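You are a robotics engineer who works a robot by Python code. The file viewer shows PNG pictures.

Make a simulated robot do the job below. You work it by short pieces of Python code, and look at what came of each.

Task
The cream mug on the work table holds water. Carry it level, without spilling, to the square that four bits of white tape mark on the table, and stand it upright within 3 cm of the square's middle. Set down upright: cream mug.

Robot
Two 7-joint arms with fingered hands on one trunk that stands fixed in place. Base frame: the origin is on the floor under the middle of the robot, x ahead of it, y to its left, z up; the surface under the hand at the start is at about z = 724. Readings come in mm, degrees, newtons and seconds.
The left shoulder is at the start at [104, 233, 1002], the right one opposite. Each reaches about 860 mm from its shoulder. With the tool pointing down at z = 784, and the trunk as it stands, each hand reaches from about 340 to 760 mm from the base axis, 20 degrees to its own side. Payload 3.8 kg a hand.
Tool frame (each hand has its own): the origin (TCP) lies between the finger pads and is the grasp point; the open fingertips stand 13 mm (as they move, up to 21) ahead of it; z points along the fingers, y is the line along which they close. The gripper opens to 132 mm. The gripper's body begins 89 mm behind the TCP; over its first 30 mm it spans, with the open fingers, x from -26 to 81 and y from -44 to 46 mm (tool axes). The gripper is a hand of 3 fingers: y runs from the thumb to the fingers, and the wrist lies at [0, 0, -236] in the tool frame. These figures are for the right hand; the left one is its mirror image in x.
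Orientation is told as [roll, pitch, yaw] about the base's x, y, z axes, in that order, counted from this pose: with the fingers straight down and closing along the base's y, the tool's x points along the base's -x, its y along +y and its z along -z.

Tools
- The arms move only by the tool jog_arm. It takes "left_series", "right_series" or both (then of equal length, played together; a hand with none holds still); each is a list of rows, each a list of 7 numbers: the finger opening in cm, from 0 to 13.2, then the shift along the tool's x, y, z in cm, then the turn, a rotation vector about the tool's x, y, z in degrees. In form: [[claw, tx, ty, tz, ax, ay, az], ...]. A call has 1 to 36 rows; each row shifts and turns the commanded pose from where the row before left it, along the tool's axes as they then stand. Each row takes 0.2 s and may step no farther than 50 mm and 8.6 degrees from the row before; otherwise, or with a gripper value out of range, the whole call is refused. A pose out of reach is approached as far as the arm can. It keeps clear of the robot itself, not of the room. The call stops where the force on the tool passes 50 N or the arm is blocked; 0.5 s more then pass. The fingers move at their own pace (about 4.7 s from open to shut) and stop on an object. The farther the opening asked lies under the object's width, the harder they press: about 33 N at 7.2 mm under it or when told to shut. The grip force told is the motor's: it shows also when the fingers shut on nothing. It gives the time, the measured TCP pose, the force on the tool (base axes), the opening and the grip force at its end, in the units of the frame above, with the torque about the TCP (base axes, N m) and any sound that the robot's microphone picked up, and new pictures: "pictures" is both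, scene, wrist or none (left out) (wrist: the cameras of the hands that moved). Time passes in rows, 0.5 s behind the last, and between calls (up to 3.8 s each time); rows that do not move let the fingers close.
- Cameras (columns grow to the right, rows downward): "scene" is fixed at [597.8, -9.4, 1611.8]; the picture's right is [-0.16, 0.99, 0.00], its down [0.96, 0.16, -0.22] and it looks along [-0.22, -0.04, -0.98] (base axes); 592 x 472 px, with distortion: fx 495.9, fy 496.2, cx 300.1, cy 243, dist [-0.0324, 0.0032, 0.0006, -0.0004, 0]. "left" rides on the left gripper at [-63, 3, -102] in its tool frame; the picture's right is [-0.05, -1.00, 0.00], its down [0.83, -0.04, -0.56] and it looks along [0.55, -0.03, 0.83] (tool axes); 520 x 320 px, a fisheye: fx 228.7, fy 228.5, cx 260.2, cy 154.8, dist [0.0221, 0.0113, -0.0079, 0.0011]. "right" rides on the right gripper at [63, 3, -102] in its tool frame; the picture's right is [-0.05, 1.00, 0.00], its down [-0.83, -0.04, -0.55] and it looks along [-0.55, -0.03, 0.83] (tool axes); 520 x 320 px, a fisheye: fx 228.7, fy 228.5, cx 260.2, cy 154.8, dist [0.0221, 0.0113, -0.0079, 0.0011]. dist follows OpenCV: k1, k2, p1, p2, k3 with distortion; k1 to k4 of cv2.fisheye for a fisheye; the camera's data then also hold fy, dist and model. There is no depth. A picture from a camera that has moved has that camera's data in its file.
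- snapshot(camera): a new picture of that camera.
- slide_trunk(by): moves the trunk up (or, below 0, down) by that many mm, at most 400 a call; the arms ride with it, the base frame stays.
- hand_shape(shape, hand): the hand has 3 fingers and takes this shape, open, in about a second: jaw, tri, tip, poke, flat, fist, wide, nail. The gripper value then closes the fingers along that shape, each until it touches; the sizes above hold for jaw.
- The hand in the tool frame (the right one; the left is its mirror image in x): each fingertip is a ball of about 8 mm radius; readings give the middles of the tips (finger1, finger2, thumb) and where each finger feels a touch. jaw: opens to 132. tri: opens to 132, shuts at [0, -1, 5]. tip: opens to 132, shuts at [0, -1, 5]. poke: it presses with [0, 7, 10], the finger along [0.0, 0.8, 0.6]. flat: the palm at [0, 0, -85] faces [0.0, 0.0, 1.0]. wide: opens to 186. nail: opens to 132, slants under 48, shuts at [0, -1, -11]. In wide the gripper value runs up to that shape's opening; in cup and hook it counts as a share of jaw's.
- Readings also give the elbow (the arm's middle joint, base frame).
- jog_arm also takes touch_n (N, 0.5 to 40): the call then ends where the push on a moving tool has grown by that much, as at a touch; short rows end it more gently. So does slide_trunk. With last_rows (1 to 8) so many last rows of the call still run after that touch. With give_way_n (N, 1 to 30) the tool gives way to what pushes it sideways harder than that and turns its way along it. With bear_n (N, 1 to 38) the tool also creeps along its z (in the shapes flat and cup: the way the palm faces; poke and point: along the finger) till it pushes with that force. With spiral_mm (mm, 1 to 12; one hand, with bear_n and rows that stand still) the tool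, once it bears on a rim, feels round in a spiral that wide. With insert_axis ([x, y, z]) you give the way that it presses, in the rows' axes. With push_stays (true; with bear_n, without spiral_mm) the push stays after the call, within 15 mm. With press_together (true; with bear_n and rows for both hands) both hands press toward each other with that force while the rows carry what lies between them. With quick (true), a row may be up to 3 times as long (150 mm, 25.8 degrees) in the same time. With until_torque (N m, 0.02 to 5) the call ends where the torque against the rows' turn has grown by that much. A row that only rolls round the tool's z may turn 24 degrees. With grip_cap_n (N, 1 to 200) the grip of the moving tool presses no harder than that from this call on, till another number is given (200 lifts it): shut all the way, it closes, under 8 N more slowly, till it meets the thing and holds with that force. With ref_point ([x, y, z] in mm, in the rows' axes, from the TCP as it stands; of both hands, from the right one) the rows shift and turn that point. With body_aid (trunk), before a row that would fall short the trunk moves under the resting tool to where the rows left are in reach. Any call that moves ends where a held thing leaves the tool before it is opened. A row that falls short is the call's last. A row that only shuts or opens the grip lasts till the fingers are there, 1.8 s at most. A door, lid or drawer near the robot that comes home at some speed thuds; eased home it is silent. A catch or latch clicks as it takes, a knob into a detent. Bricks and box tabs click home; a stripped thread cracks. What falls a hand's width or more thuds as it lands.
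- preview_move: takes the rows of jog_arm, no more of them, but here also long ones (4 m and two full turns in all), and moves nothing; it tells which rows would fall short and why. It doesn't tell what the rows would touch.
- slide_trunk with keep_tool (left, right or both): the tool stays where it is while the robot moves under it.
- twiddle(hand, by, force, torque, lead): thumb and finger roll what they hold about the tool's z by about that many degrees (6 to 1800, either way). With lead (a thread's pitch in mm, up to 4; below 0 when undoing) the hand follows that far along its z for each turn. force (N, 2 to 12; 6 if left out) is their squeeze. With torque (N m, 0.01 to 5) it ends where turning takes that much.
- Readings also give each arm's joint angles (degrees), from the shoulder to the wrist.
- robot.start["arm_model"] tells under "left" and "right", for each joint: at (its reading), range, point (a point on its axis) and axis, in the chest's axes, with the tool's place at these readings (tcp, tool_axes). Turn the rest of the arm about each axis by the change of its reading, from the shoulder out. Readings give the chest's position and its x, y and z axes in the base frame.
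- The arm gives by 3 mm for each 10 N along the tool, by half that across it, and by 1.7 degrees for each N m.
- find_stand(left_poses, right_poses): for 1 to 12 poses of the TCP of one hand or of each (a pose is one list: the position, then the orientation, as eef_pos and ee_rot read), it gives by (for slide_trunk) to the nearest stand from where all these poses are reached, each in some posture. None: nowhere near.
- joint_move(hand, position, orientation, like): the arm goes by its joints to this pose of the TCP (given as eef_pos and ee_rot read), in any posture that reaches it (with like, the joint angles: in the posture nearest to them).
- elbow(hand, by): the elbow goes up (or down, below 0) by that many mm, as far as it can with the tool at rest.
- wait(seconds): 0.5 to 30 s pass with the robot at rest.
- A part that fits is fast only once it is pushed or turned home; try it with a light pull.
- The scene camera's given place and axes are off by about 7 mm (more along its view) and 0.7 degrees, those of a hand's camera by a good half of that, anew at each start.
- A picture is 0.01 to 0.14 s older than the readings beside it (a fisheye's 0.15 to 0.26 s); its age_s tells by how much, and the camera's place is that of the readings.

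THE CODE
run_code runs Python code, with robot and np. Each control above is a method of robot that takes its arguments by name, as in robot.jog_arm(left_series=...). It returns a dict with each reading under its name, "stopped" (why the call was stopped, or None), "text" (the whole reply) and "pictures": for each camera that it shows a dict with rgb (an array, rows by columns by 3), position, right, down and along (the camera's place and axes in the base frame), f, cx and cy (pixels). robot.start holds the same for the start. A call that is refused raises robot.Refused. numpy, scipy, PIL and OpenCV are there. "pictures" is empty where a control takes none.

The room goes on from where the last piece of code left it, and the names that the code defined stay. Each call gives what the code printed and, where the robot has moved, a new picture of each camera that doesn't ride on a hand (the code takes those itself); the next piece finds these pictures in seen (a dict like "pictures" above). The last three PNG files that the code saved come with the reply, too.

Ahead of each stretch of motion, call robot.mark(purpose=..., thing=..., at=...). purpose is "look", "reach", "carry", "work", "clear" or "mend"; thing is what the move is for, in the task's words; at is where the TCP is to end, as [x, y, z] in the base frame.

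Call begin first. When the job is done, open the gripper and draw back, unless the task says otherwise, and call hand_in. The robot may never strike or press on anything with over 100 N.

Request:
begin()

```text
The code runs in /workdir/runs/start0.
time_s: 0.0
left_eef_pos: [420.9, 123.8, 996.1]
left_ee_rot: [0.0, 0.0, 0.1]
left_force: [-0.1, -0.1, -0.4]
left_moment: [0.01, 0.0, -0.02]
left_grip_width: 132.1
left_gripper_force: 0.0
left_shape: jaw
left_fingertips: [[-12.0, 73.4, 4.6], [12.4, 73.7, 5.5], [0.1, -74.8, 3.9]]
left_joint angles: [129.1, 62.0, -49.9, 109.3, -63.9, 115.2, -4.4]
left_elbow: [375.5, 387.2, 1094.4]
right_eef_pos: [510.1, -332.7, 933.3]
right_ee_rot: [0.0, -0.1, 0.2]
right_force: [-0.2, 0.2, 0.7]
right_moment: [-0.01, 0.02, -0.02]
right_grip_width: 131.9
right_gripper_force: 0.1
right_shape: jaw
right_fingertips: [[12.1, 74.2, 5.1], [-11.2, 73.8, 5.5], [-0.1, -75.0, 3.7]]
right_joint angles: [104.1, 83.6, -39.7, 97.7, -80.3, 115.2, 132.9]
right_elbow: [292.3, -493.1, 1039.3]
trunk travel left (down, up): [-293.0, 189.0]
chest position: [56.7, 0.4, 994.7]
chest axes: [[0.8393, 0.0003, -0.5436], [-0.0004, 1.0, 0.0], [0.5436, 0.0002, 0.8393]]
at 0 s; pictures: scene
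```

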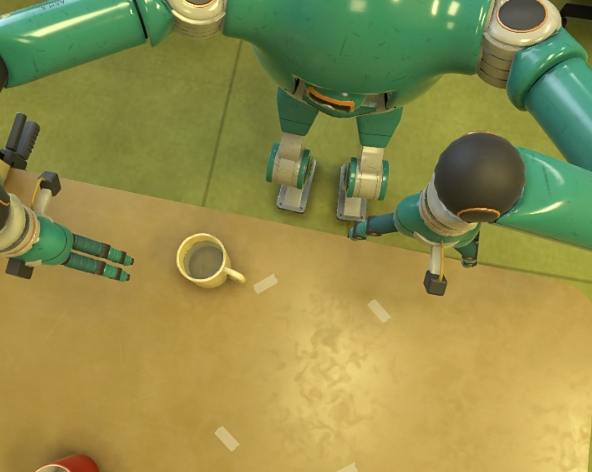

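```python
from PIL import Image
import cv2
print(robot.start.keys())
print(robot.start['arm_model'])
P={}
for c in ['scene','left','right']:
    r=robot.snapshot(camera=c)
    p=r['pictures'][c]; P[c]=p
    print(c,{k:v for k,v in p.items() if k!='rgb'})
    im=Image.fromarray(p['rgb']); im=im.resize((im.width*2,im.height*2),Image.LANCZOS); im.save(c+'.png')
```

```text
dict_keys(['stopped', 'text', 'time_s', 'left_eef_pos', 'left_ee_rot', 'left_force', 'left_moment', 'left_grip_width', 'left_gripper_force', 'left_shape', 'left_fingertips', 'left_joint angles', 'left_elbow', 'right_eef_pos', 'right_ee_rot', 'right_force', 'right_moment', 'right_grip_width', 'right_gripper_force', 'right_shape', 'right_fingertips', 'right_joint angles', 'right_elbow', 'trunk travel left (down, up)', 'chest position', 'chest axes', 'pictures', 'arm_model'])
{'left': {'at': [129.14, 61.96, -49.86, 109.3, -63.92, 115.16, -4.41], 'range': [[-66.0, 170.0], [-23.0, 147.0], [-147.0, 147.0], [2.0, 144.0], [-164.0, 164.0], [-115.0, 115.0], [-172.0, 172.0]], 'point': [[20.0, 173.9, 0.0], [35.8, 233.1, 31.8], [89.1, 285.3, 93.3], [213.7, 384.6, 255.9], [212.8, 306.3, 317.6], [178.0, 123.7, 397.7], [207.9, 123.7, 351.5]], 'axis': [[0.0, -0.9553, -0.2955], [-0.6312, -0.2292, 0.741], [-0.5506, -0.5404, -0.6362], [0.8347, -0.3467, -0.4279], [0.1719, 0.9022, -0.3956], [0.8368, 0.0781, 0.5418], [-0.5435, 0.0003, 0.8394]], 'slides': [False, False, False, False, False, False, False], 'tcp': [306.4, 123.6, 199.3], 'tool_axes': [[-0.8394, -0.0012, -0.5435], [-0.0008, 1.0, -0.0009], [0.5435, -0.0003, -0.8394]]}, 'right': {'at': [104.11, 83.63, -39.71, 97.75, -80.28, 115.16, 132.86], 'range': [[-66.0, 170.0], [-23.0, 147.0], [-147.0, 147.0], [2.0, 144.0], [-164.0, 164.0], [-115.0, 115.0], [-172.0, 172.0]], 'point':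 [[20.0, -173.9, 0.0], [39.8, -235.4, 24.2], [77.3, -317.3, 59.4], [176.0, -493.5, 164.5], [219.8, -457.6, 246.6], [285.5, -332.9, 391.8], [315.5, -332.9, 345.6]], 'axis': [[0.0, -0.9553, 0.2955], [0.2439, -0.2866, -0.9265], [0.3876, -0.8469, 0.364], [-0.8397, -0.1614, 0.5186], [0.3247, 0.6162, 0.7176], [-0.5708, 0.7326, -0.3708], [0.5445, -0.0002, -0.8388]], 'slides': [False, False, False, False, False, False, False], 'tcp': [414.2, -333.0, 193.5], 'tool_axes': [[-0.8388, -0.0007, -0.5445], [-0.0005, 1.0, -0.0005], [0.5445, -0.0002, -0.8388]]}}
scene {'position': array([ 597.8,   -9.4, 1611.8]), 'right': array([-0.1617,  0.9868,  0.    ]), 'down': array([ 0.9631,  0.1578, -0.2182]), 'along': array([-0.2154, -0.0353, -0.9759]), 'f': 495.9, 'cx': 300.1, 'cy': 243.0, 'fy': 496.2, 'dist': array([-0.0324,  0.0032,  0.0006, -0.0004,  0.    ]), 'model': 'radial', 'age_s': 0.025}
left {'position': array([ 484.8,  128.2, 1097.7]), 'right': array([ 5.190e-02, -9.987e-01, -1.000e-04]), 'down': array([-0.8312, -0.0433,  0.5544]), 'along': array([-0.5537, -0.0287, -0.8323]), 'f': 228.7, 'cx': 260.2, 'cy': 154.8, 'fy': 228.5, 'dist': array([ 0.0221,  0.0113, -0.0079,  0.0011]), 'model': 'fisheye', 'age_s': 0.158}
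right {'position': array([ 444.4, -329.9, 1035.2]), 'right': array([0.0517, 0.9987, 0.0014]), 'down': array([ 0.8302, -0.0437,  0.5558]), 'along': array([ 0.5551, -0.0276, -0.8313]), 'f': 228.7, 'cx': 260.2, 'cy': 154.8, 'fy': 228.5, 'dist': array([ 0.0221,  0.0113, -0.0079,  0.0011]), 'model': 'fisheye', 'age_s': 0.219}
at 0 s; pictures: scene.png, left.png, right.png
```

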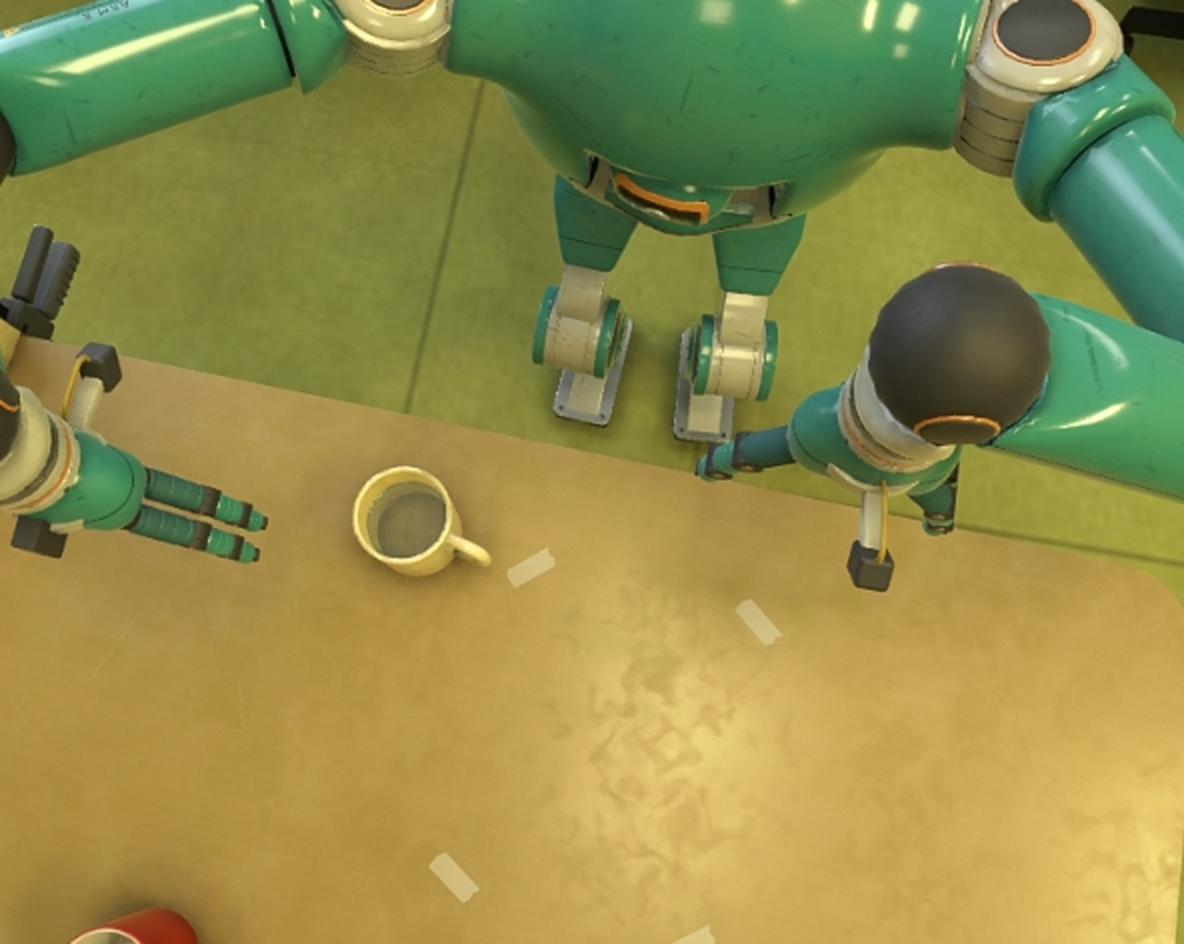

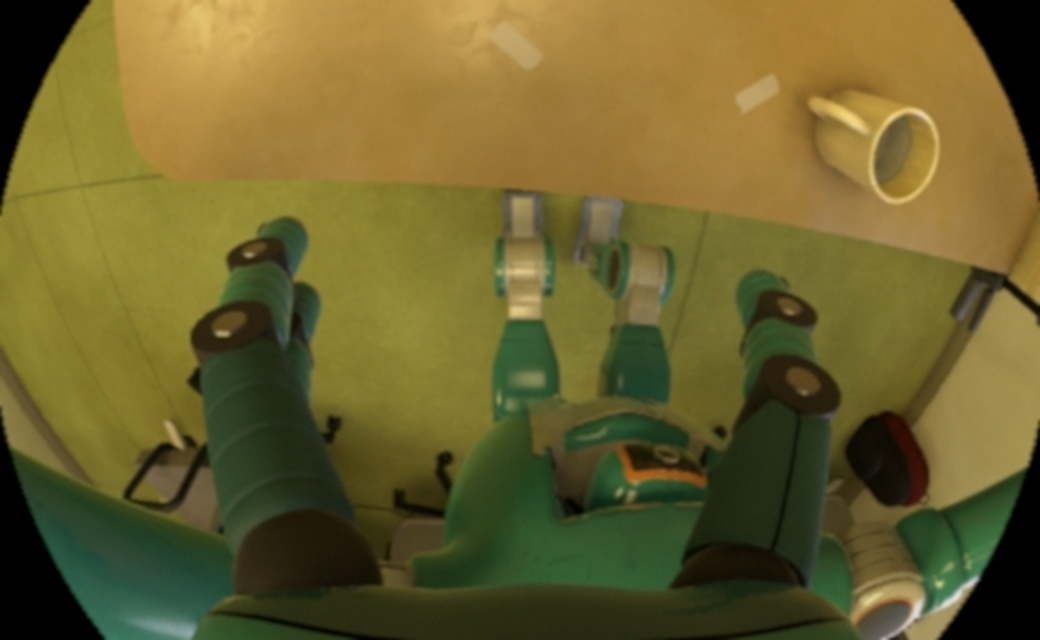

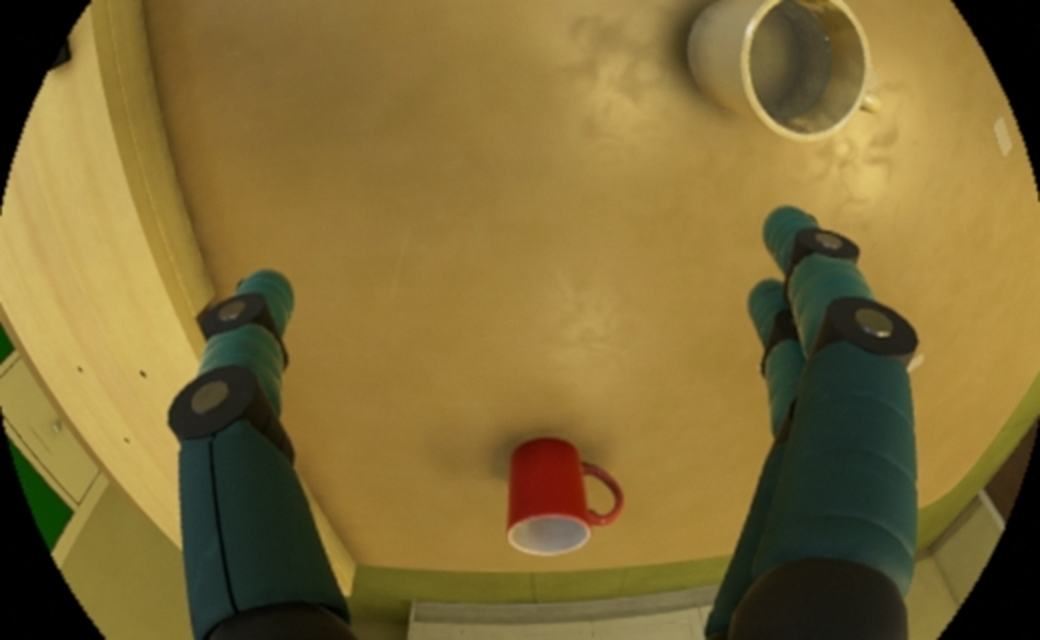

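```python
def ray(p,u,v):
    K=np.array([[p['f'],0,p['cx']],[0,p['fy'],p['cy']],[0,0,1.]])
    pt=np.array([[[u,v]]],float)
    if p['model']=='fisheye': n=cv2.fisheye.undistortPoints(pt,K,np.array(p['dist'],float).reshape(4,1))[0,0]
    else: n=cv2.undistortPoints(pt,K,np.array(p['dist'],float))[0,0]
    d=n[0]*p['right']+n[1]*p['down']+p['along']
    return d/np.linalg.norm(d)
def onz(p,u,v,z):
    d=ray(p,u,v); return p['position']+d*(z-p['position'][2])/d[2]
def proj(p,X):
    X=np.atleast_2d(X).astype(float)-p['position']
    C=np.stack([X@p['right'],X@p['down'],X@p['along']],1)
    K=np.array([[p['f'],0,p['cx']],[0,p['fy'],p['cy']],[0,0,1.]])
    if p['model']=='fisheye':
        r=np.hypot(C[:,0],C[:,1]); th=np.arctan2(r,C[:,2]); k=p['dist']
        td=th*(1+k[0]*th**2+k[1]*th**4+k[2]*th**6+k[3]*th**8)
        return np.stack([p['f']*td*C[:,0]/r+p['cx'],p['fy']*td*C[:,1]/r+p['cy']],1)
    return cv2.projectPoints(C,np.zeros(3),np.zeros(3),K,np.array(p['dist'],float))[0][:,0]
def crop(p,x0,y0,x1,y1,s,name):
    im=Image.fromarray(p['rgb']).crop((x0,y0,x1,y1)).resize(((x1-x0)*s,(y1-y0)*s),Image.BICUBIC); im.save(name)
S=P['scene']
for uv in [(265.3,283.5),(379,310.7),(226.7,438.3),(347,471)]:
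    print(uv,onz(S,*uv,724))
print('left',onz(P['left'],378.3,46.3,724),onz(P['left'],257.8,23,724))
print('right',onz(P['right'],501,68,724))
crop(S,165,220,285,310,9,'a.png')
crop(P['left'],360,20,480,110,9,'b.png')
crop(P['right'],330,0,450,90,9,'c.png')
```

```text
(265.3, 283.5) [485.7371059  -91.30713383 724.        ]
(379, 310.7) [501.04331149 117.27205718 724.        ]
(226.7, 438.3) [ 756.22661445 -109.38579977  724.        ]
(347, 471) [774.67757663  99.18556244 724.        ]
left [466.8783094  -72.62594853 724.        ] [478.82413863 131.62059667 724.        ]
right [473.98115801 137.67410809 724.        ]
at 0 s; pictures: a.png, b.png, c.png
```

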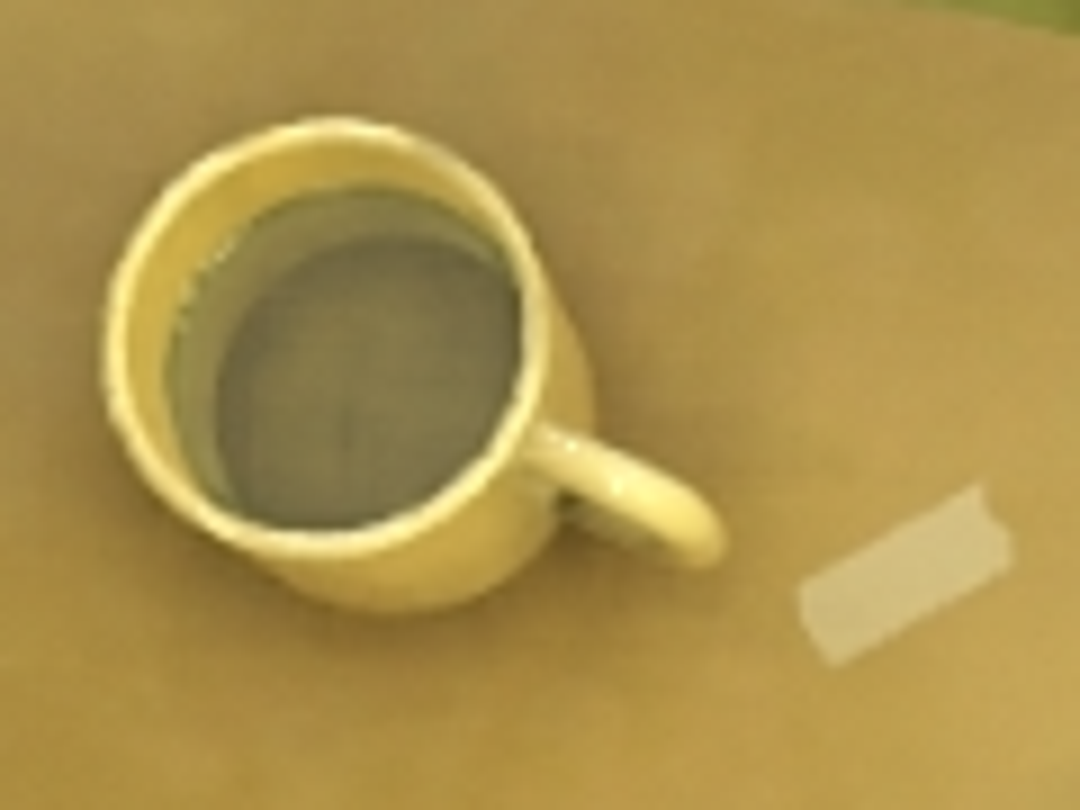

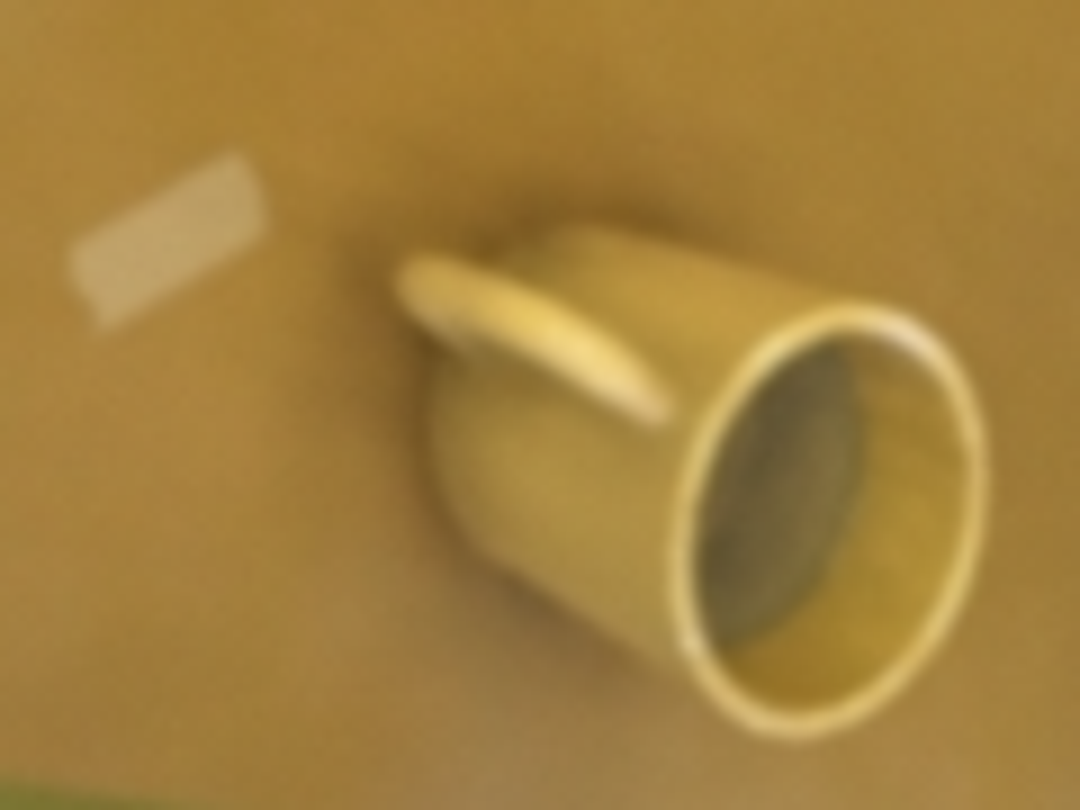

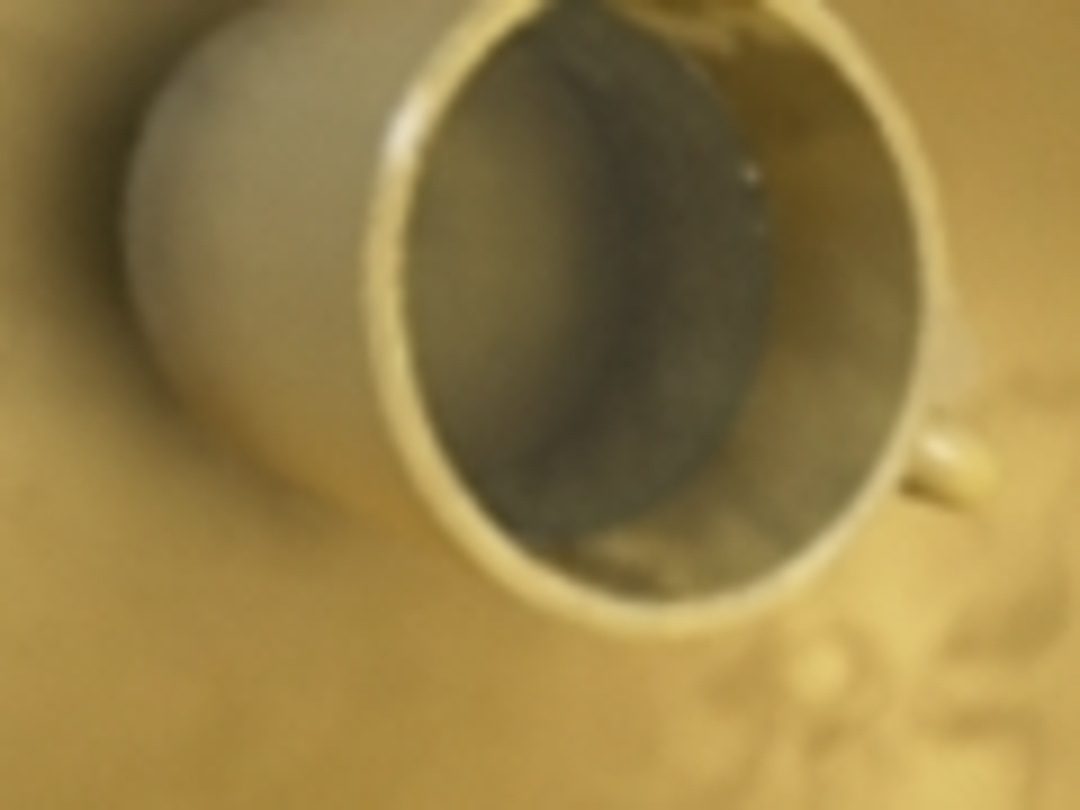

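```python
from scipy.spatial.transform import Rotation as Rot
from scipy.optimize import least_squares
R0=np.diag([-1.,1,-1])
def Rtool(rpy): return Rot.from_euler('xyz',rpy,degrees=True).as_matrix()@R0
st=robot.start
tips={}
for h in ['left','right']:
    R=Rtool(st[h+'_ee_rot']); tips[h]=np.array(st[h+'_eef_pos'])+np.array(st[h+'_fingertips'])@R.T
    print(h,tips[h],proj(S,tips[h]), proj(P[h],tips[h]))
crop(S,90,235,150,295,16,'a.png')
crop(S,335,205,495,305,7,'b.png')
crop(S,200,412,380,472,6,'c.png')
```

```text
left [[432.77187462 197.22083215 991.5       ]
 [408.37138819 197.47824568 990.6       ]
 [420.93055071  48.99993939 992.2       ]] [[479.72464656 250.06810694]
 [481.22173655 232.04062532]
 [366.78352067 222.93950456]] [[132.80063277 121.70742321]
 [141.82948508 156.66182277]
 [385.39973766 151.54610599]]
right [[ 497.74998693 -258.5426578   928.17888929]
 [ 521.05190388 -258.86132087  927.81955605]
 [ 510.46825577 -407.69917147  929.60018017]] [[137.30691052 252.60085499]
 [133.33189493 268.703741  ]
 [ 33.44898435 244.42176672]] [[389.63526372 122.74738233]
 [380.46748975 156.16618266]
 [137.80727816 154.07267818]]
at 0 s; pictures: a.png, b.png, c.png
```

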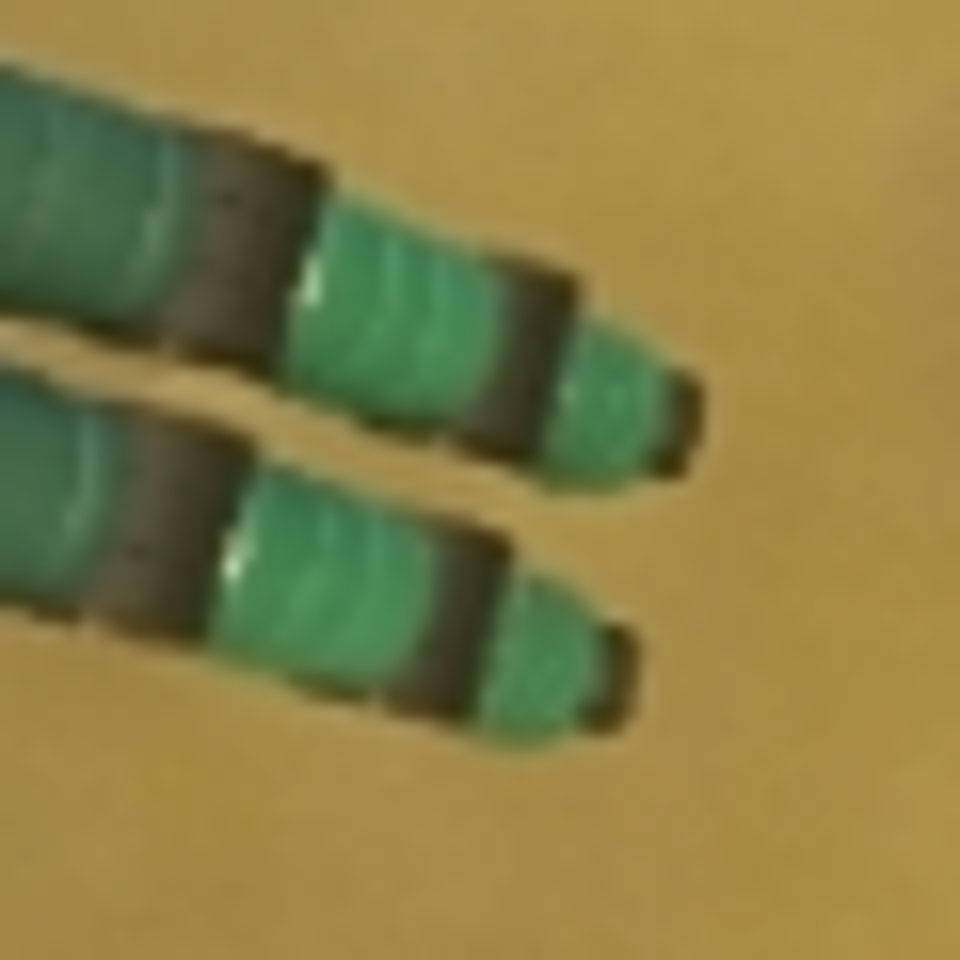

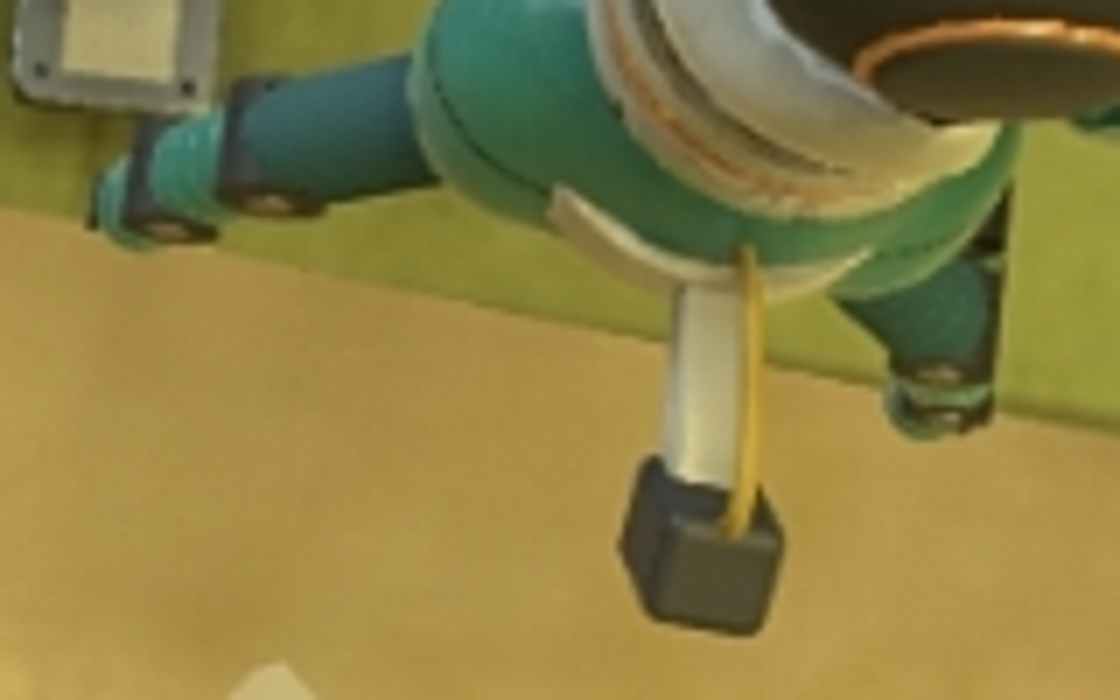

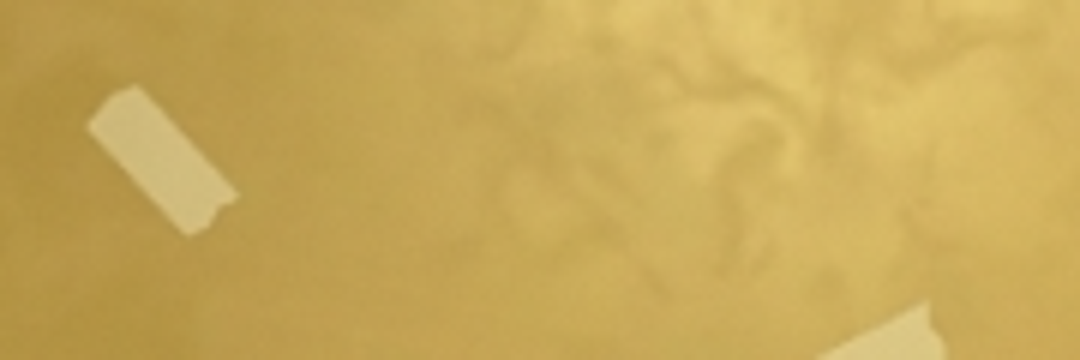

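```python
def cp(x0,y0,s,pts): return np.array([[x0+(X+.5)/s-.5,y0+(Y+.5)/s-.5] for X,Y in pts])
rim={'scene':cp(165,220,9,[(335,128),(115,355),(330,545),(538,340),(180,195),(480,193),(170,480),(483,475)]),
'left':cp(360,20,9,[(860,315),(978,480),(795,728),(683,570),(740,385),(940,365),(925,640),(705,670)]),
'right':cp(330,0,9,[(385,260),(405,130),(490,20),(420,450),(520,570),(660,620),(800,572),(900,450),(935,300),(900,130),(810,10)])}
obs=[('scene',tips['right'][0],(127.6,259.8),.7),('scene',tips['right'][1],(123.3,275.9),.7),('scene',tips['left'][2],(353.8,233.8),1),('scene',tips['left'][0],(467.4,261.6),1)]
tobs=[('scene',0,cp(165,220,9,[(905,573)])[0]),('scene',1,(379,310.7)),('scene',2,cp(200,412,6,[(160,160)])[0]),
('left',0,cp(360,20,9,[(170,240)])[0]),('left',1,(257.6,22.8)),('right',1,(501,68))]
def adj(p,e):
    q=dict(p); R=Rot.from_rotvec(np.radians(e[3:6])).as_matrix()
    q['position']=p['position']+e[:3]
    for k in ['right','down','along']: q[k]=R@p[k]
    return q
names=['scene','left','right']
def unpack(x):
    C={n:adj(P[n],x[6*i:6*i+6]) for i,n in enumerate(names)}
    return C,x[18:22],x[22],x[23:].reshape(3,2)
def res(x):
    C,m,zt,T=unpack(x); r=[]
    r+=list(x[0:3]/7)+list(x[3:6]/.7)
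    for i in (1,2): r+=list(x[6*i:6*i+3]/3)+list(x[6*i+3:6*i+6]/.4)
    r.append((zt-724)/3)
    for n,X,uv,s in obs: r+=list((proj(C[n],X)[0]-uv)/s)
    for n,i,uv in tobs: r+=list((proj(C[n],[*T[i],zt])[0]-uv)/.6)
    for n in names:
        for uv in rim[n]:
            X=onz(C[n],*uv,m[2]); r.append((np.hypot(*(X[:2]-m[:2]))-m[3])/.7)
    return np.array(r)
x0=np.r_[np.zeros(18),450,-180,820,40,724,470,-70,480,130,740,-90]
sol=least_squares(res,x0); C,m,zt,T=unpack(sol.x)
np.set_printoptions(precision=2,suppress=True,linewidth=150)
print(sol.x[:18].reshape(3,6),m,zt,T,sol.cost); print(sol.fun)
print(np.sqrt(np.diag(np.linalg.inv(sol.jac.T@sol.jac)))[18:])
print('4th',onz(C['scene'],346,472,zt),'centre',(T[1]+T[2])/2)
for z in (770,780,790,800): print('handle',z,onz(C['scene'],*cp(165,220,9,[(722,550)])[0],z),onz(C['scene'],*cp(165,220,9,[(540,440)])[0],z), onz(C['left'],*cp(360,20,9,[(400,275)])[0],z))
print('base',onz(C['scene'],*cp(165,220,9,[(400,612)])[0],zt),onz(C['left'],*cp(360,20,9,[(432,430)])[0],zt),onz(C['right'],*cp(330,0,9,[(122,230)])[0],zt))
for z in (760,770,780,790): print('water',z,onz(C['right'],*cp(330,0,9,[(775,260)])[0],z),onz(C['left'],*cp(360,20,9,[(865,450)])[0],z))
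print('red',onz(C['right'],272,228,zt))
```

```text
[[-4.45 11.98  4.49  0.19  0.87  0.59]
 [ 1.23  1.49  5.61 -0.4  -0.03  0.04]
 [ 3.94 -0.98 -3.63 -0.11 -0.27 -0.2 ]] [ 454.76 -183.78  810.96   39.06] 723.0264932847767 [[467.85 -78.54]
 [480.71 131.36]
 [739.92 -93.94]] 13.954393191085833
[-0.64  1.71  0.64  0.27  1.24  0.85  0.41  0.5   1.87 -1.01 -0.08  0.1   1.31 -0.33 -1.21 -0.28 -0.68 -0.5  -0.32 -0.35  0.42 -0.3   0.3   1.43
 -0.38 -0.29  0.04  0.03  0.44 -0.76 -0.41  0.   -0.    0.02  0.43 -0.59 -0.27  0.25  0.1   0.5   0.2   0.04 -0.31  0.   -1.2  -0.57  0.6   0.27
  0.78  0.55 -0.69  0.1  -1.01 -1.14  0.16 -0.45  0.99 -0.2   0.05 -0.13  0.55  0.14  0.02  0.01  0.08  0.65]
[1.16 0.99 2.17 0.23 2.6  1.66 1.47 1.81 1.7  2.19 1.59]
4th [758.09 114.88 723.03] centre [610.32  18.71]
handle 770 [ 475.64 -109.73  770.  ] [ 460.75 -148.46  770.  ] [ 474.02 -100.79  770.  ]
handle 780 [ 477.04 -108.4   780.  ] [ 462.32 -146.68  780.  ] [474.38 -93.87 780.  ]
handle 790 [ 478.43 -107.08  790.  ] [ 463.88 -144.89  790.  ] [474.74 -86.96 790.  ]
handle 800 [ 479.82 -105.75  800.  ] [ 465.45 -143.11  800.  ] [475.1  -80.05 800.  ]
base [ 492.72 -177.38  723.03] [ 442.18 -150.27  723.03] [ 457.22 -222.53  723.03]
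water 760 [ 448.97 -133.4   760.  ] [ 467.18 -240.39  760.  ]
water 770 [ 448.95 -140.67  770.  ] [ 467.73 -229.62  770.  ]
water 780 [ 448.93 -147.94  780.  ] [ 468.28 -218.84  780.  ]
water 790 [ 448.9  -155.22  790.  ] [ 468.83 -208.06  790.  ]
red [ 849.37 -327.52  723.03]
at 0 s; pictures: none, as the robot has not moved
```

```python
Rr=Rtool(st['right_ee_rot']); pr=np.array(st['right_eef_pos'])
def toolpt(p,R,pos,u,v,xp):
    d=R.T@ray(p,u,v); o=R.T@(p['position']-pos); return o+d*(xp-o[0])/d[0]
for nm,uv,xp in [('f1 dip',(412.5,120),21),('f1 pip',(436.5,161),22),('th dip',(115.5,154.5),10),('th pip',(104.5,198.5),11)]:
    print(nm,toolpt(P['right'],Rr,pr,*uv,xp))
def rows_from(p0,Rs,poses):
    rows=[];p=np.array(p0,float);R=Rs
    for (g,q,Rq) in poses:
        t=R.T@(np.array(q)-p)/10; a=Rot.from_matrix(R.T@Rq).as_rotvec(degrees=True)
        rows.append([float(g),*map(float,t),*map(float,a)]); p=np.array(q,float);R=Rq
    return rows
def sm(s): s=np.clip(s,0,1); return 10*s**3-15*s**4+6*s**5
M=np.array([454.8,-183.8]); G=np.array([610.5,18.7])
for yaw in (50,62,74):
    Rg=Rtool([0,0,yaw])
    rows=rows_from(pr,Rr,[(13.2,[*M,860],Rg),(13.2,[*M,785],Rg),(8,[*M,830],Rg),(8,[*G,830],Rg),(8,[*G,785],Rg),(12,[*G,880],Rg)])
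    print(yaw,robot.preview_move(right_series=rows)['text'])
```

```text
f1 dip [21.   78.32 -9.65]
f1 pip [ 22.    66.   -46.23]
th dip [ 10.   -78.46 -11.65]
th pip [ 11.   -63.16 -46.73]
50 every row is in reach
right fingertips at the last pose, as now bent (base frame): [[546.0, 57.0, 874.0], [562.0, 75.0, 874.0], [668.0, -30.0, 875.0]]
62 every row is in reach
right fingertips at the last pose, as now bent (base frame): [[540.0, 43.0, 874.0], [551.0, 64.0, 874.0], [677.0, -17.0, 875.0]]
74 every row is in reach
right fingertips at the last pose, as now bent (base frame): [[536.0, 27.0, 874.0], [543.0, 50.0, 874.0], [683.0, -3.0, 875.0]]
at 0 s; pictures: scene
```

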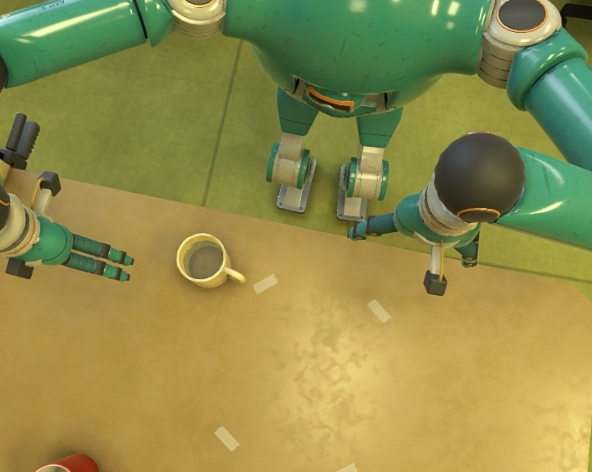

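```python
def cs(s): s=np.clip(s,0,1); return .5-.5*np.cos(np.pi*s)
YAW=72.
robot.mark(purpose='reach',thing='cream mug',at=[float(M[0]),float(M[1]),787.])
N=14; poses=[]
for i in range(1,N+1):
    s=cs(i/N); xy=pr[:2]+(M-pr[:2])*s; z=pr[2]+(858-pr[2])*cs((i/N)**1.4)
    poses.append((13.2,[*xy,z],Rtool([0,0,0.2+(YAW-0.2)*s])))
r=robot.jog_arm(right_series=rows_from(pr,Rr,poses),pictures='wrist')
print(r['text']); W1=r['pictures']['right']; r1=r
def overlay(p,circles,name,s=3):
    im=np.array(Image.fromarray(p['rgb']).resize((p['rgb'].shape[1]*s,p['rgb'].shape[0]*s),Image.BICUBIC))
    for (x,y,z,rad) in circles:
        a=np.linspace(0,2*np.pi,36,endpoint=False)
        for u,v in proj(p,np.stack([x+rad*np.cos(a),y+rad*np.sin(a),z+0*a],1)):
            cv2.circle(im,(int(round((u+.5)*s-.5)),int(round((v+.5)*s-.5))),2,(255,0,0),-1)
    Image.fromarray(im).save(name)
overlay(W1,[(*M,811,39)],'a.png')
```

```text
time_s: 3.2
left_eef_pos: [420.9, 123.9, 996.1]
left_ee_rot: [0.0, 0.0, 0.1]
left_force: [0.0, -0.6, -0.6]
left_moment: [-0.01, -0.02, -0.01]
left_grip_width: 132.1
left_gripper_force: 0.0
left_shape: jaw
left_fingertips: [[-12.0, 73.4, 4.6], [12.4, 73.7, 5.5], [0.1, -74.8, 3.9]]
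left_joint angles: [129.1, 62.0, -49.9, 109.3, -63.9, 115.2, -4.4]
left_elbow: [374.9, 384.0, 1094.9]
right_eef_pos: [455.1, -182.8, 856.4]
right_ee_rot: [-0.1, 0.3, 71.7]
right_force: [-1.1, -0.6, 0.7]
right_moment: [0.0, 0.01, -0.04]
right_grip_width: 131.9
right_gripper_force: 0.1
right_shape: jaw
right_fingertips: [[12.1, 74.2, 5.1], [-11.2, 73.8, 5.5], [-0.1, -75.0, 3.7]]
right_joint angles: [110.1, 73.0, -54.9, 118.6, -78.7, 101.8, 91.3]
right_elbow: [343.5, -453.7, 1028.7]
right joints allow a turn about the tool's z of: [80.0, -260.0]
trunk travel left (down, up): [-293.0, 189.0]
chest position: [56.7, 0.5, 994.8]
chest axes: [[0.8394, 0.0, -0.5436], [0.0, 1.0, -0.0001], [0.5436, 0.0001, 0.8394]]
at 3 s; pictures: scene, a.png
```

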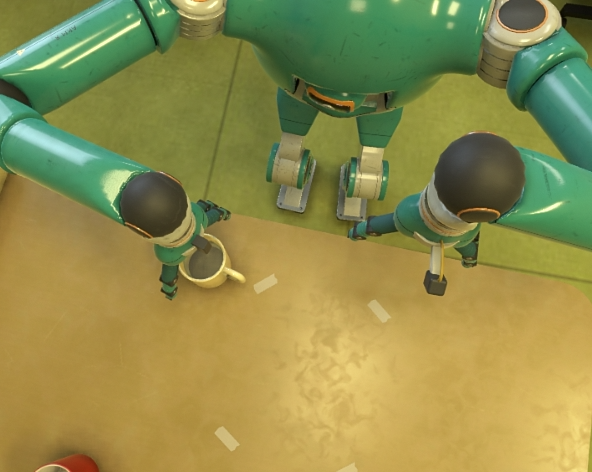

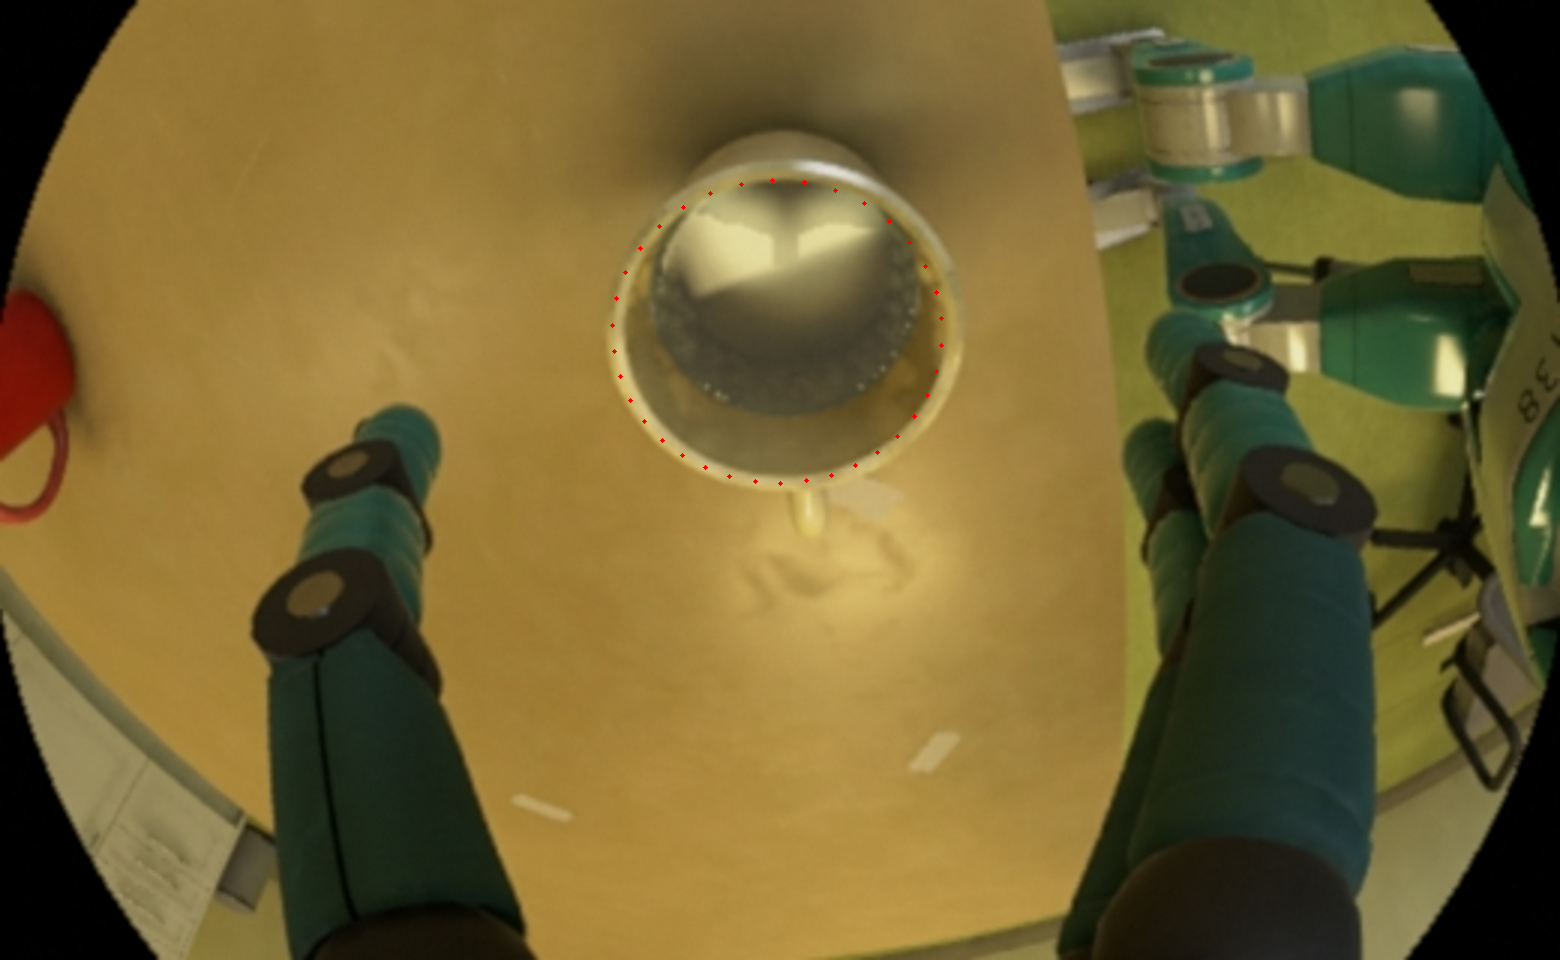

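```python
rs=robot.snapshot(camera='right'); W1=rs['pictures']['right']; print(rs['text'], W1['position'], r1['pictures']['right']['position'])
overlay(W1,[(*M,811,39)],'a.png')
crop(W1,190,30,340,190,6,'b.png')
```

```text
taken [ 430.2 -243.3  959. ] [ 430.2 -243.3  959. ]
at 3 s; pictures: a.png, b.png
```

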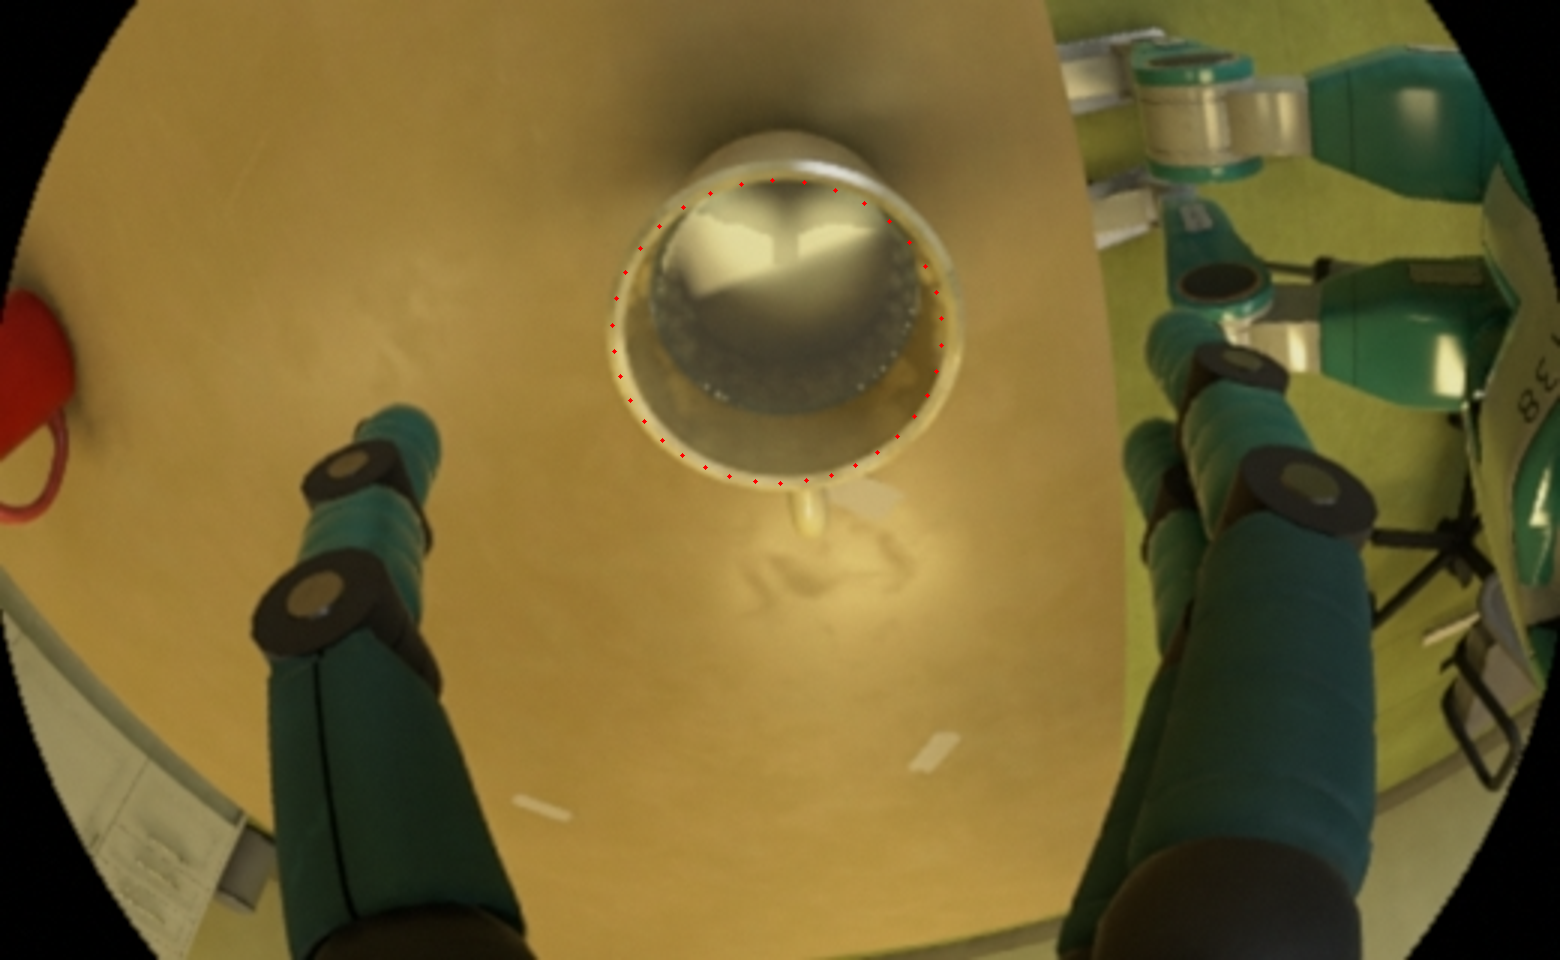

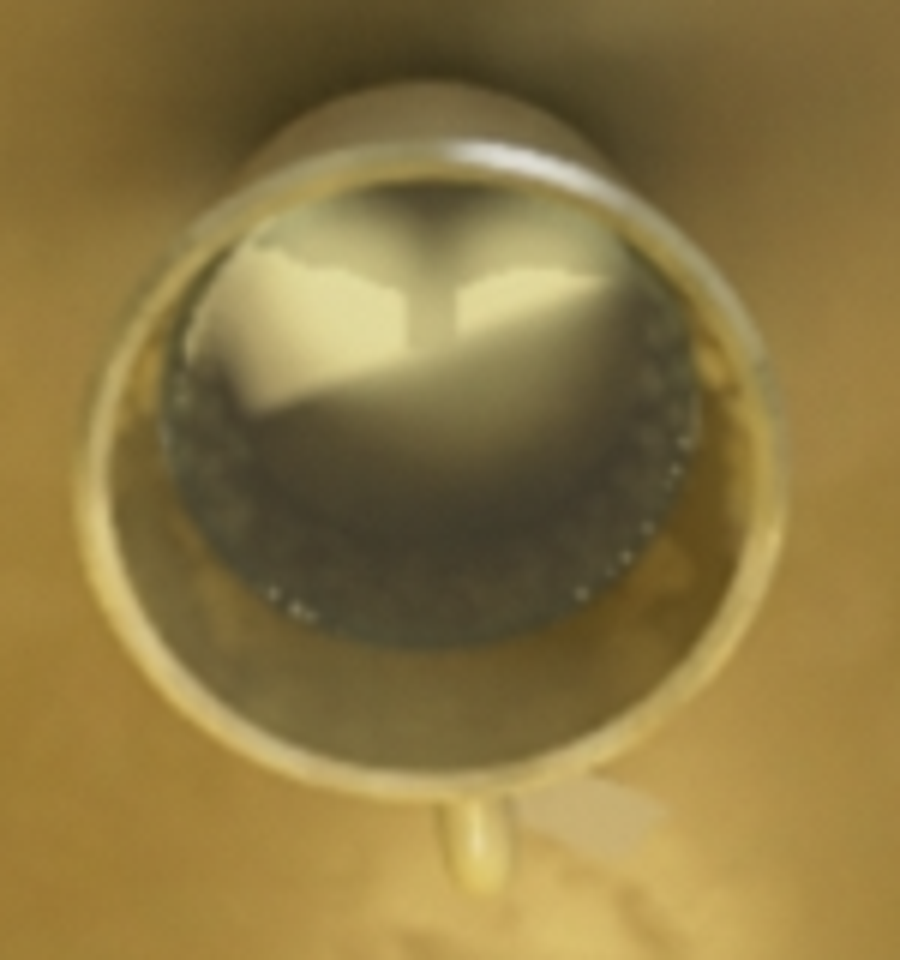

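```python
rim['w1']=cp(190,30,6,[(430,157),(92,490),(430,787),(770,470),(200,240),(660,235),(160,675),(700,670),(290,760),(570,765),(570,180),(120,350),(745,345)])
tobs2=tobs+[('w1',1,cp(0,0,3,[(934,752)])[0]),('w1',3,cp(0,0,3,[(542,808)])[0]),('scene',3,(346,472))]
R1=Rtool(r1['right_ee_rot'])
obs2=obs+[('right',tips['right'][0],cp(0,0,3,[(1187,350)])[0],1.5),('right',tips['right'][1],cp(0,0,3,[(1158,455)])[0],1.5),('right',tips['right'][2],cp(0,0,3,[(400,448)])[0],1.5)]
def unpack(x):
    C={'scene':adj(P['scene'],x[:6]),'left':adj(P['left'],x[6:12])}
    e=x[12:18]
    C['right']=adj(P['right'],np.r_[Rr@e[:3],Rr@e[3:]]); C['w1']=adj(W1,np.r_[R1@e[:3],R1@e[3:]])
    return C,x[18:22],x[22],x[23:].reshape(4,2)
def res(x):
    C,m,zt,T=unpack(x); r=[]
    r+=list(x[0:3]/7)+list(x[3:6]/.7)
    for i in (1,2): r+=list(x[6*i:6*i+3]/3.5)+list(x[6*i+3:6*i+6]/.4)
    r.append((zt-724)/3)
    for n,X,uv,s in obs2: r+=list((proj(C[n],X)[0]-uv)/s)
    for n,i,uv in tobs2: r+=list((proj(C[n],[*T[i],zt])[0]-uv)/.7)
    for n in rim:
        for uv in rim[n]:
            X=onz(C[n],*uv,m[2]); r.append((np.hypot(*(X[:2]-m[:2]))-m[3])/.7)
    return np.array(r)
x0=np.r_[np.zeros(18),450,-180,820,40,724,470,-70,480,130,740,-90,755,115]
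sol=least_squares(res,x0); C,m,zt,T=unpack(sol.x)
print(sol.x[:18].reshape(3,6),m,zt,T,T.mean(0),sol.cost); print(sol.fun)
print('base',onz(C['w1'],*cp(190,30,6,[(425,78)])[0],zt))
```

```text
[[ 0.01  8.    5.21  0.52  1.24  0.51]
 [ 0.4   2.73  7.65 -0.38  0.07  0.11]
 [-4.93 -0.93  2.68 -0.2   0.24  0.25]] [ 453.8  -182.45  812.93   39.08] 725.0823094895567 [[466.54 -77.1 ]
 [479.   132.93]
 [737.95 -92.69]
 [756.96 115.24]] [610.11  19.6 ] 20.970295816020844
[ 0.    1.14  0.74  0.75  1.77  0.72  0.11  0.78  2.18 -0.96  0.18  0.29 -1.41 -0.27  0.77 -0.5   0.61  0.63  0.36 -0.66  0.8  -0.64  0.67  1.36
 -0.29 -0.91 -0.   -0.46  0.52 -0.25  0.48  1.01  1.43 -0.    0.41 -0.45 -0.74 -0.    0.   -0.01  0.4  -0.69 -0.08 -0.41 -0.42 -0.87  0.4   0.56
  0.16 -0.36  0.26  0.31  0.19  0.1  -0.68 -0.1  -1.53 -0.47  0.4   0.27  0.7   0.56 -0.77  0.1  -1.07 -1.14  0.09 -0.05  1.22 -0.19  0.51  0.11
  0.45 -0.18 -0.24 -0.12  0.03  0.56 -0.27 -0.63 -0.1  -0.42 -0.23  0.23  1.08  0.53 -0.03  1.05  0.37 -0.79  0.15]
base [ 439.91 -218.98  725.08]
at 3 s; pictures: none, as the robot has not moved
```

```python
M=m[:2].copy(); G=T.mean(0)
p1=np.array(r1['right_eef_pos']); Rg=Rtool([0,0,72]); pg=np.array([*M,787.])
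from scipy.spatial.transform import Slerp
sl=Slerp([0,1],Rot.from_matrix([R1,Rg]))
N=8; poses=[]
for i in range(1,N+1):
    s=cs(i/N); poses.append((13.2-3.0*i/N,p1+(pg-p1)*s,sl(s).as_matrix()))
poses+=[(6.8,pg,Rg)]*3
r=robot.jog_arm(right_series=rows_from(p1,R1,poses),pictures='wrist',grip_cap_n=25)
print(r['text']); r2=r
overlay(r['pictures']['right'],[],'a.png',2)
```

```text
time_s: 7.0
left_eef_pos: [421.0, 123.8, 996.1]
left_ee_rot: [0.0, 0.0, 0.1]
left_force: [0.1, 0.1, 0.2]
left_mean force: [0.38, 0.05, 0.02]
left_moment: [0.04, 0.01, 0.03]
left_grip_width: 132.1
left_gripper_force: 0.1
left_shape: jaw
left_fingertips: [[-12.0, 73.4, 4.6], [12.4, 73.7, 5.5], [0.1, -74.8, 3.9]]
left_joint angles: [129.1, 62.0, -49.8, 109.3, -63.9, 115.2, -4.4]
left_elbow: [374.9, 384.0, 1094.9]
right_eef_pos: [453.4, -183.4, 787.4]
right_ee_rot: [0.3, -0.2, 72.1]
right_force: [1.4, -0.2, -0.1]
right_mean force: [1.36, 0.03, 0.21]
right_moment: [0.05, 0.06, 0.01]
right_grip_width: 71.6
right_gripper_force: 17.5
right_shape: jaw
right_fingertips: [[12.0, 42.1, 5.0], [-12.4, 43.2, 4.9], [0.7, -46.6, 3.8]]
right_touch: [[8.6, 36.6, 5.8], [-9.1, 38.2, 5.0], [-0.9, -40.7, 4.1]]
right_joint angles: [102.9, 73.1, -59.1, 121.4, -86.4, 94.2, 90.5]
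right_elbow: [335.9, -458.9, 998.9]
right joints allow a turn about the tool's z of: [80.0, -260.0]
trunk travel left (down, up): [-293.0, 189.0]
chest position: [56.8, 0.4, 994.6]
chest axes: [[0.8392, 0.0, -0.5438], [0.0, 1.0, 0.0], [0.5438, 0.0, 0.8392]]
at 7 s; pictures: scene, a.png
```

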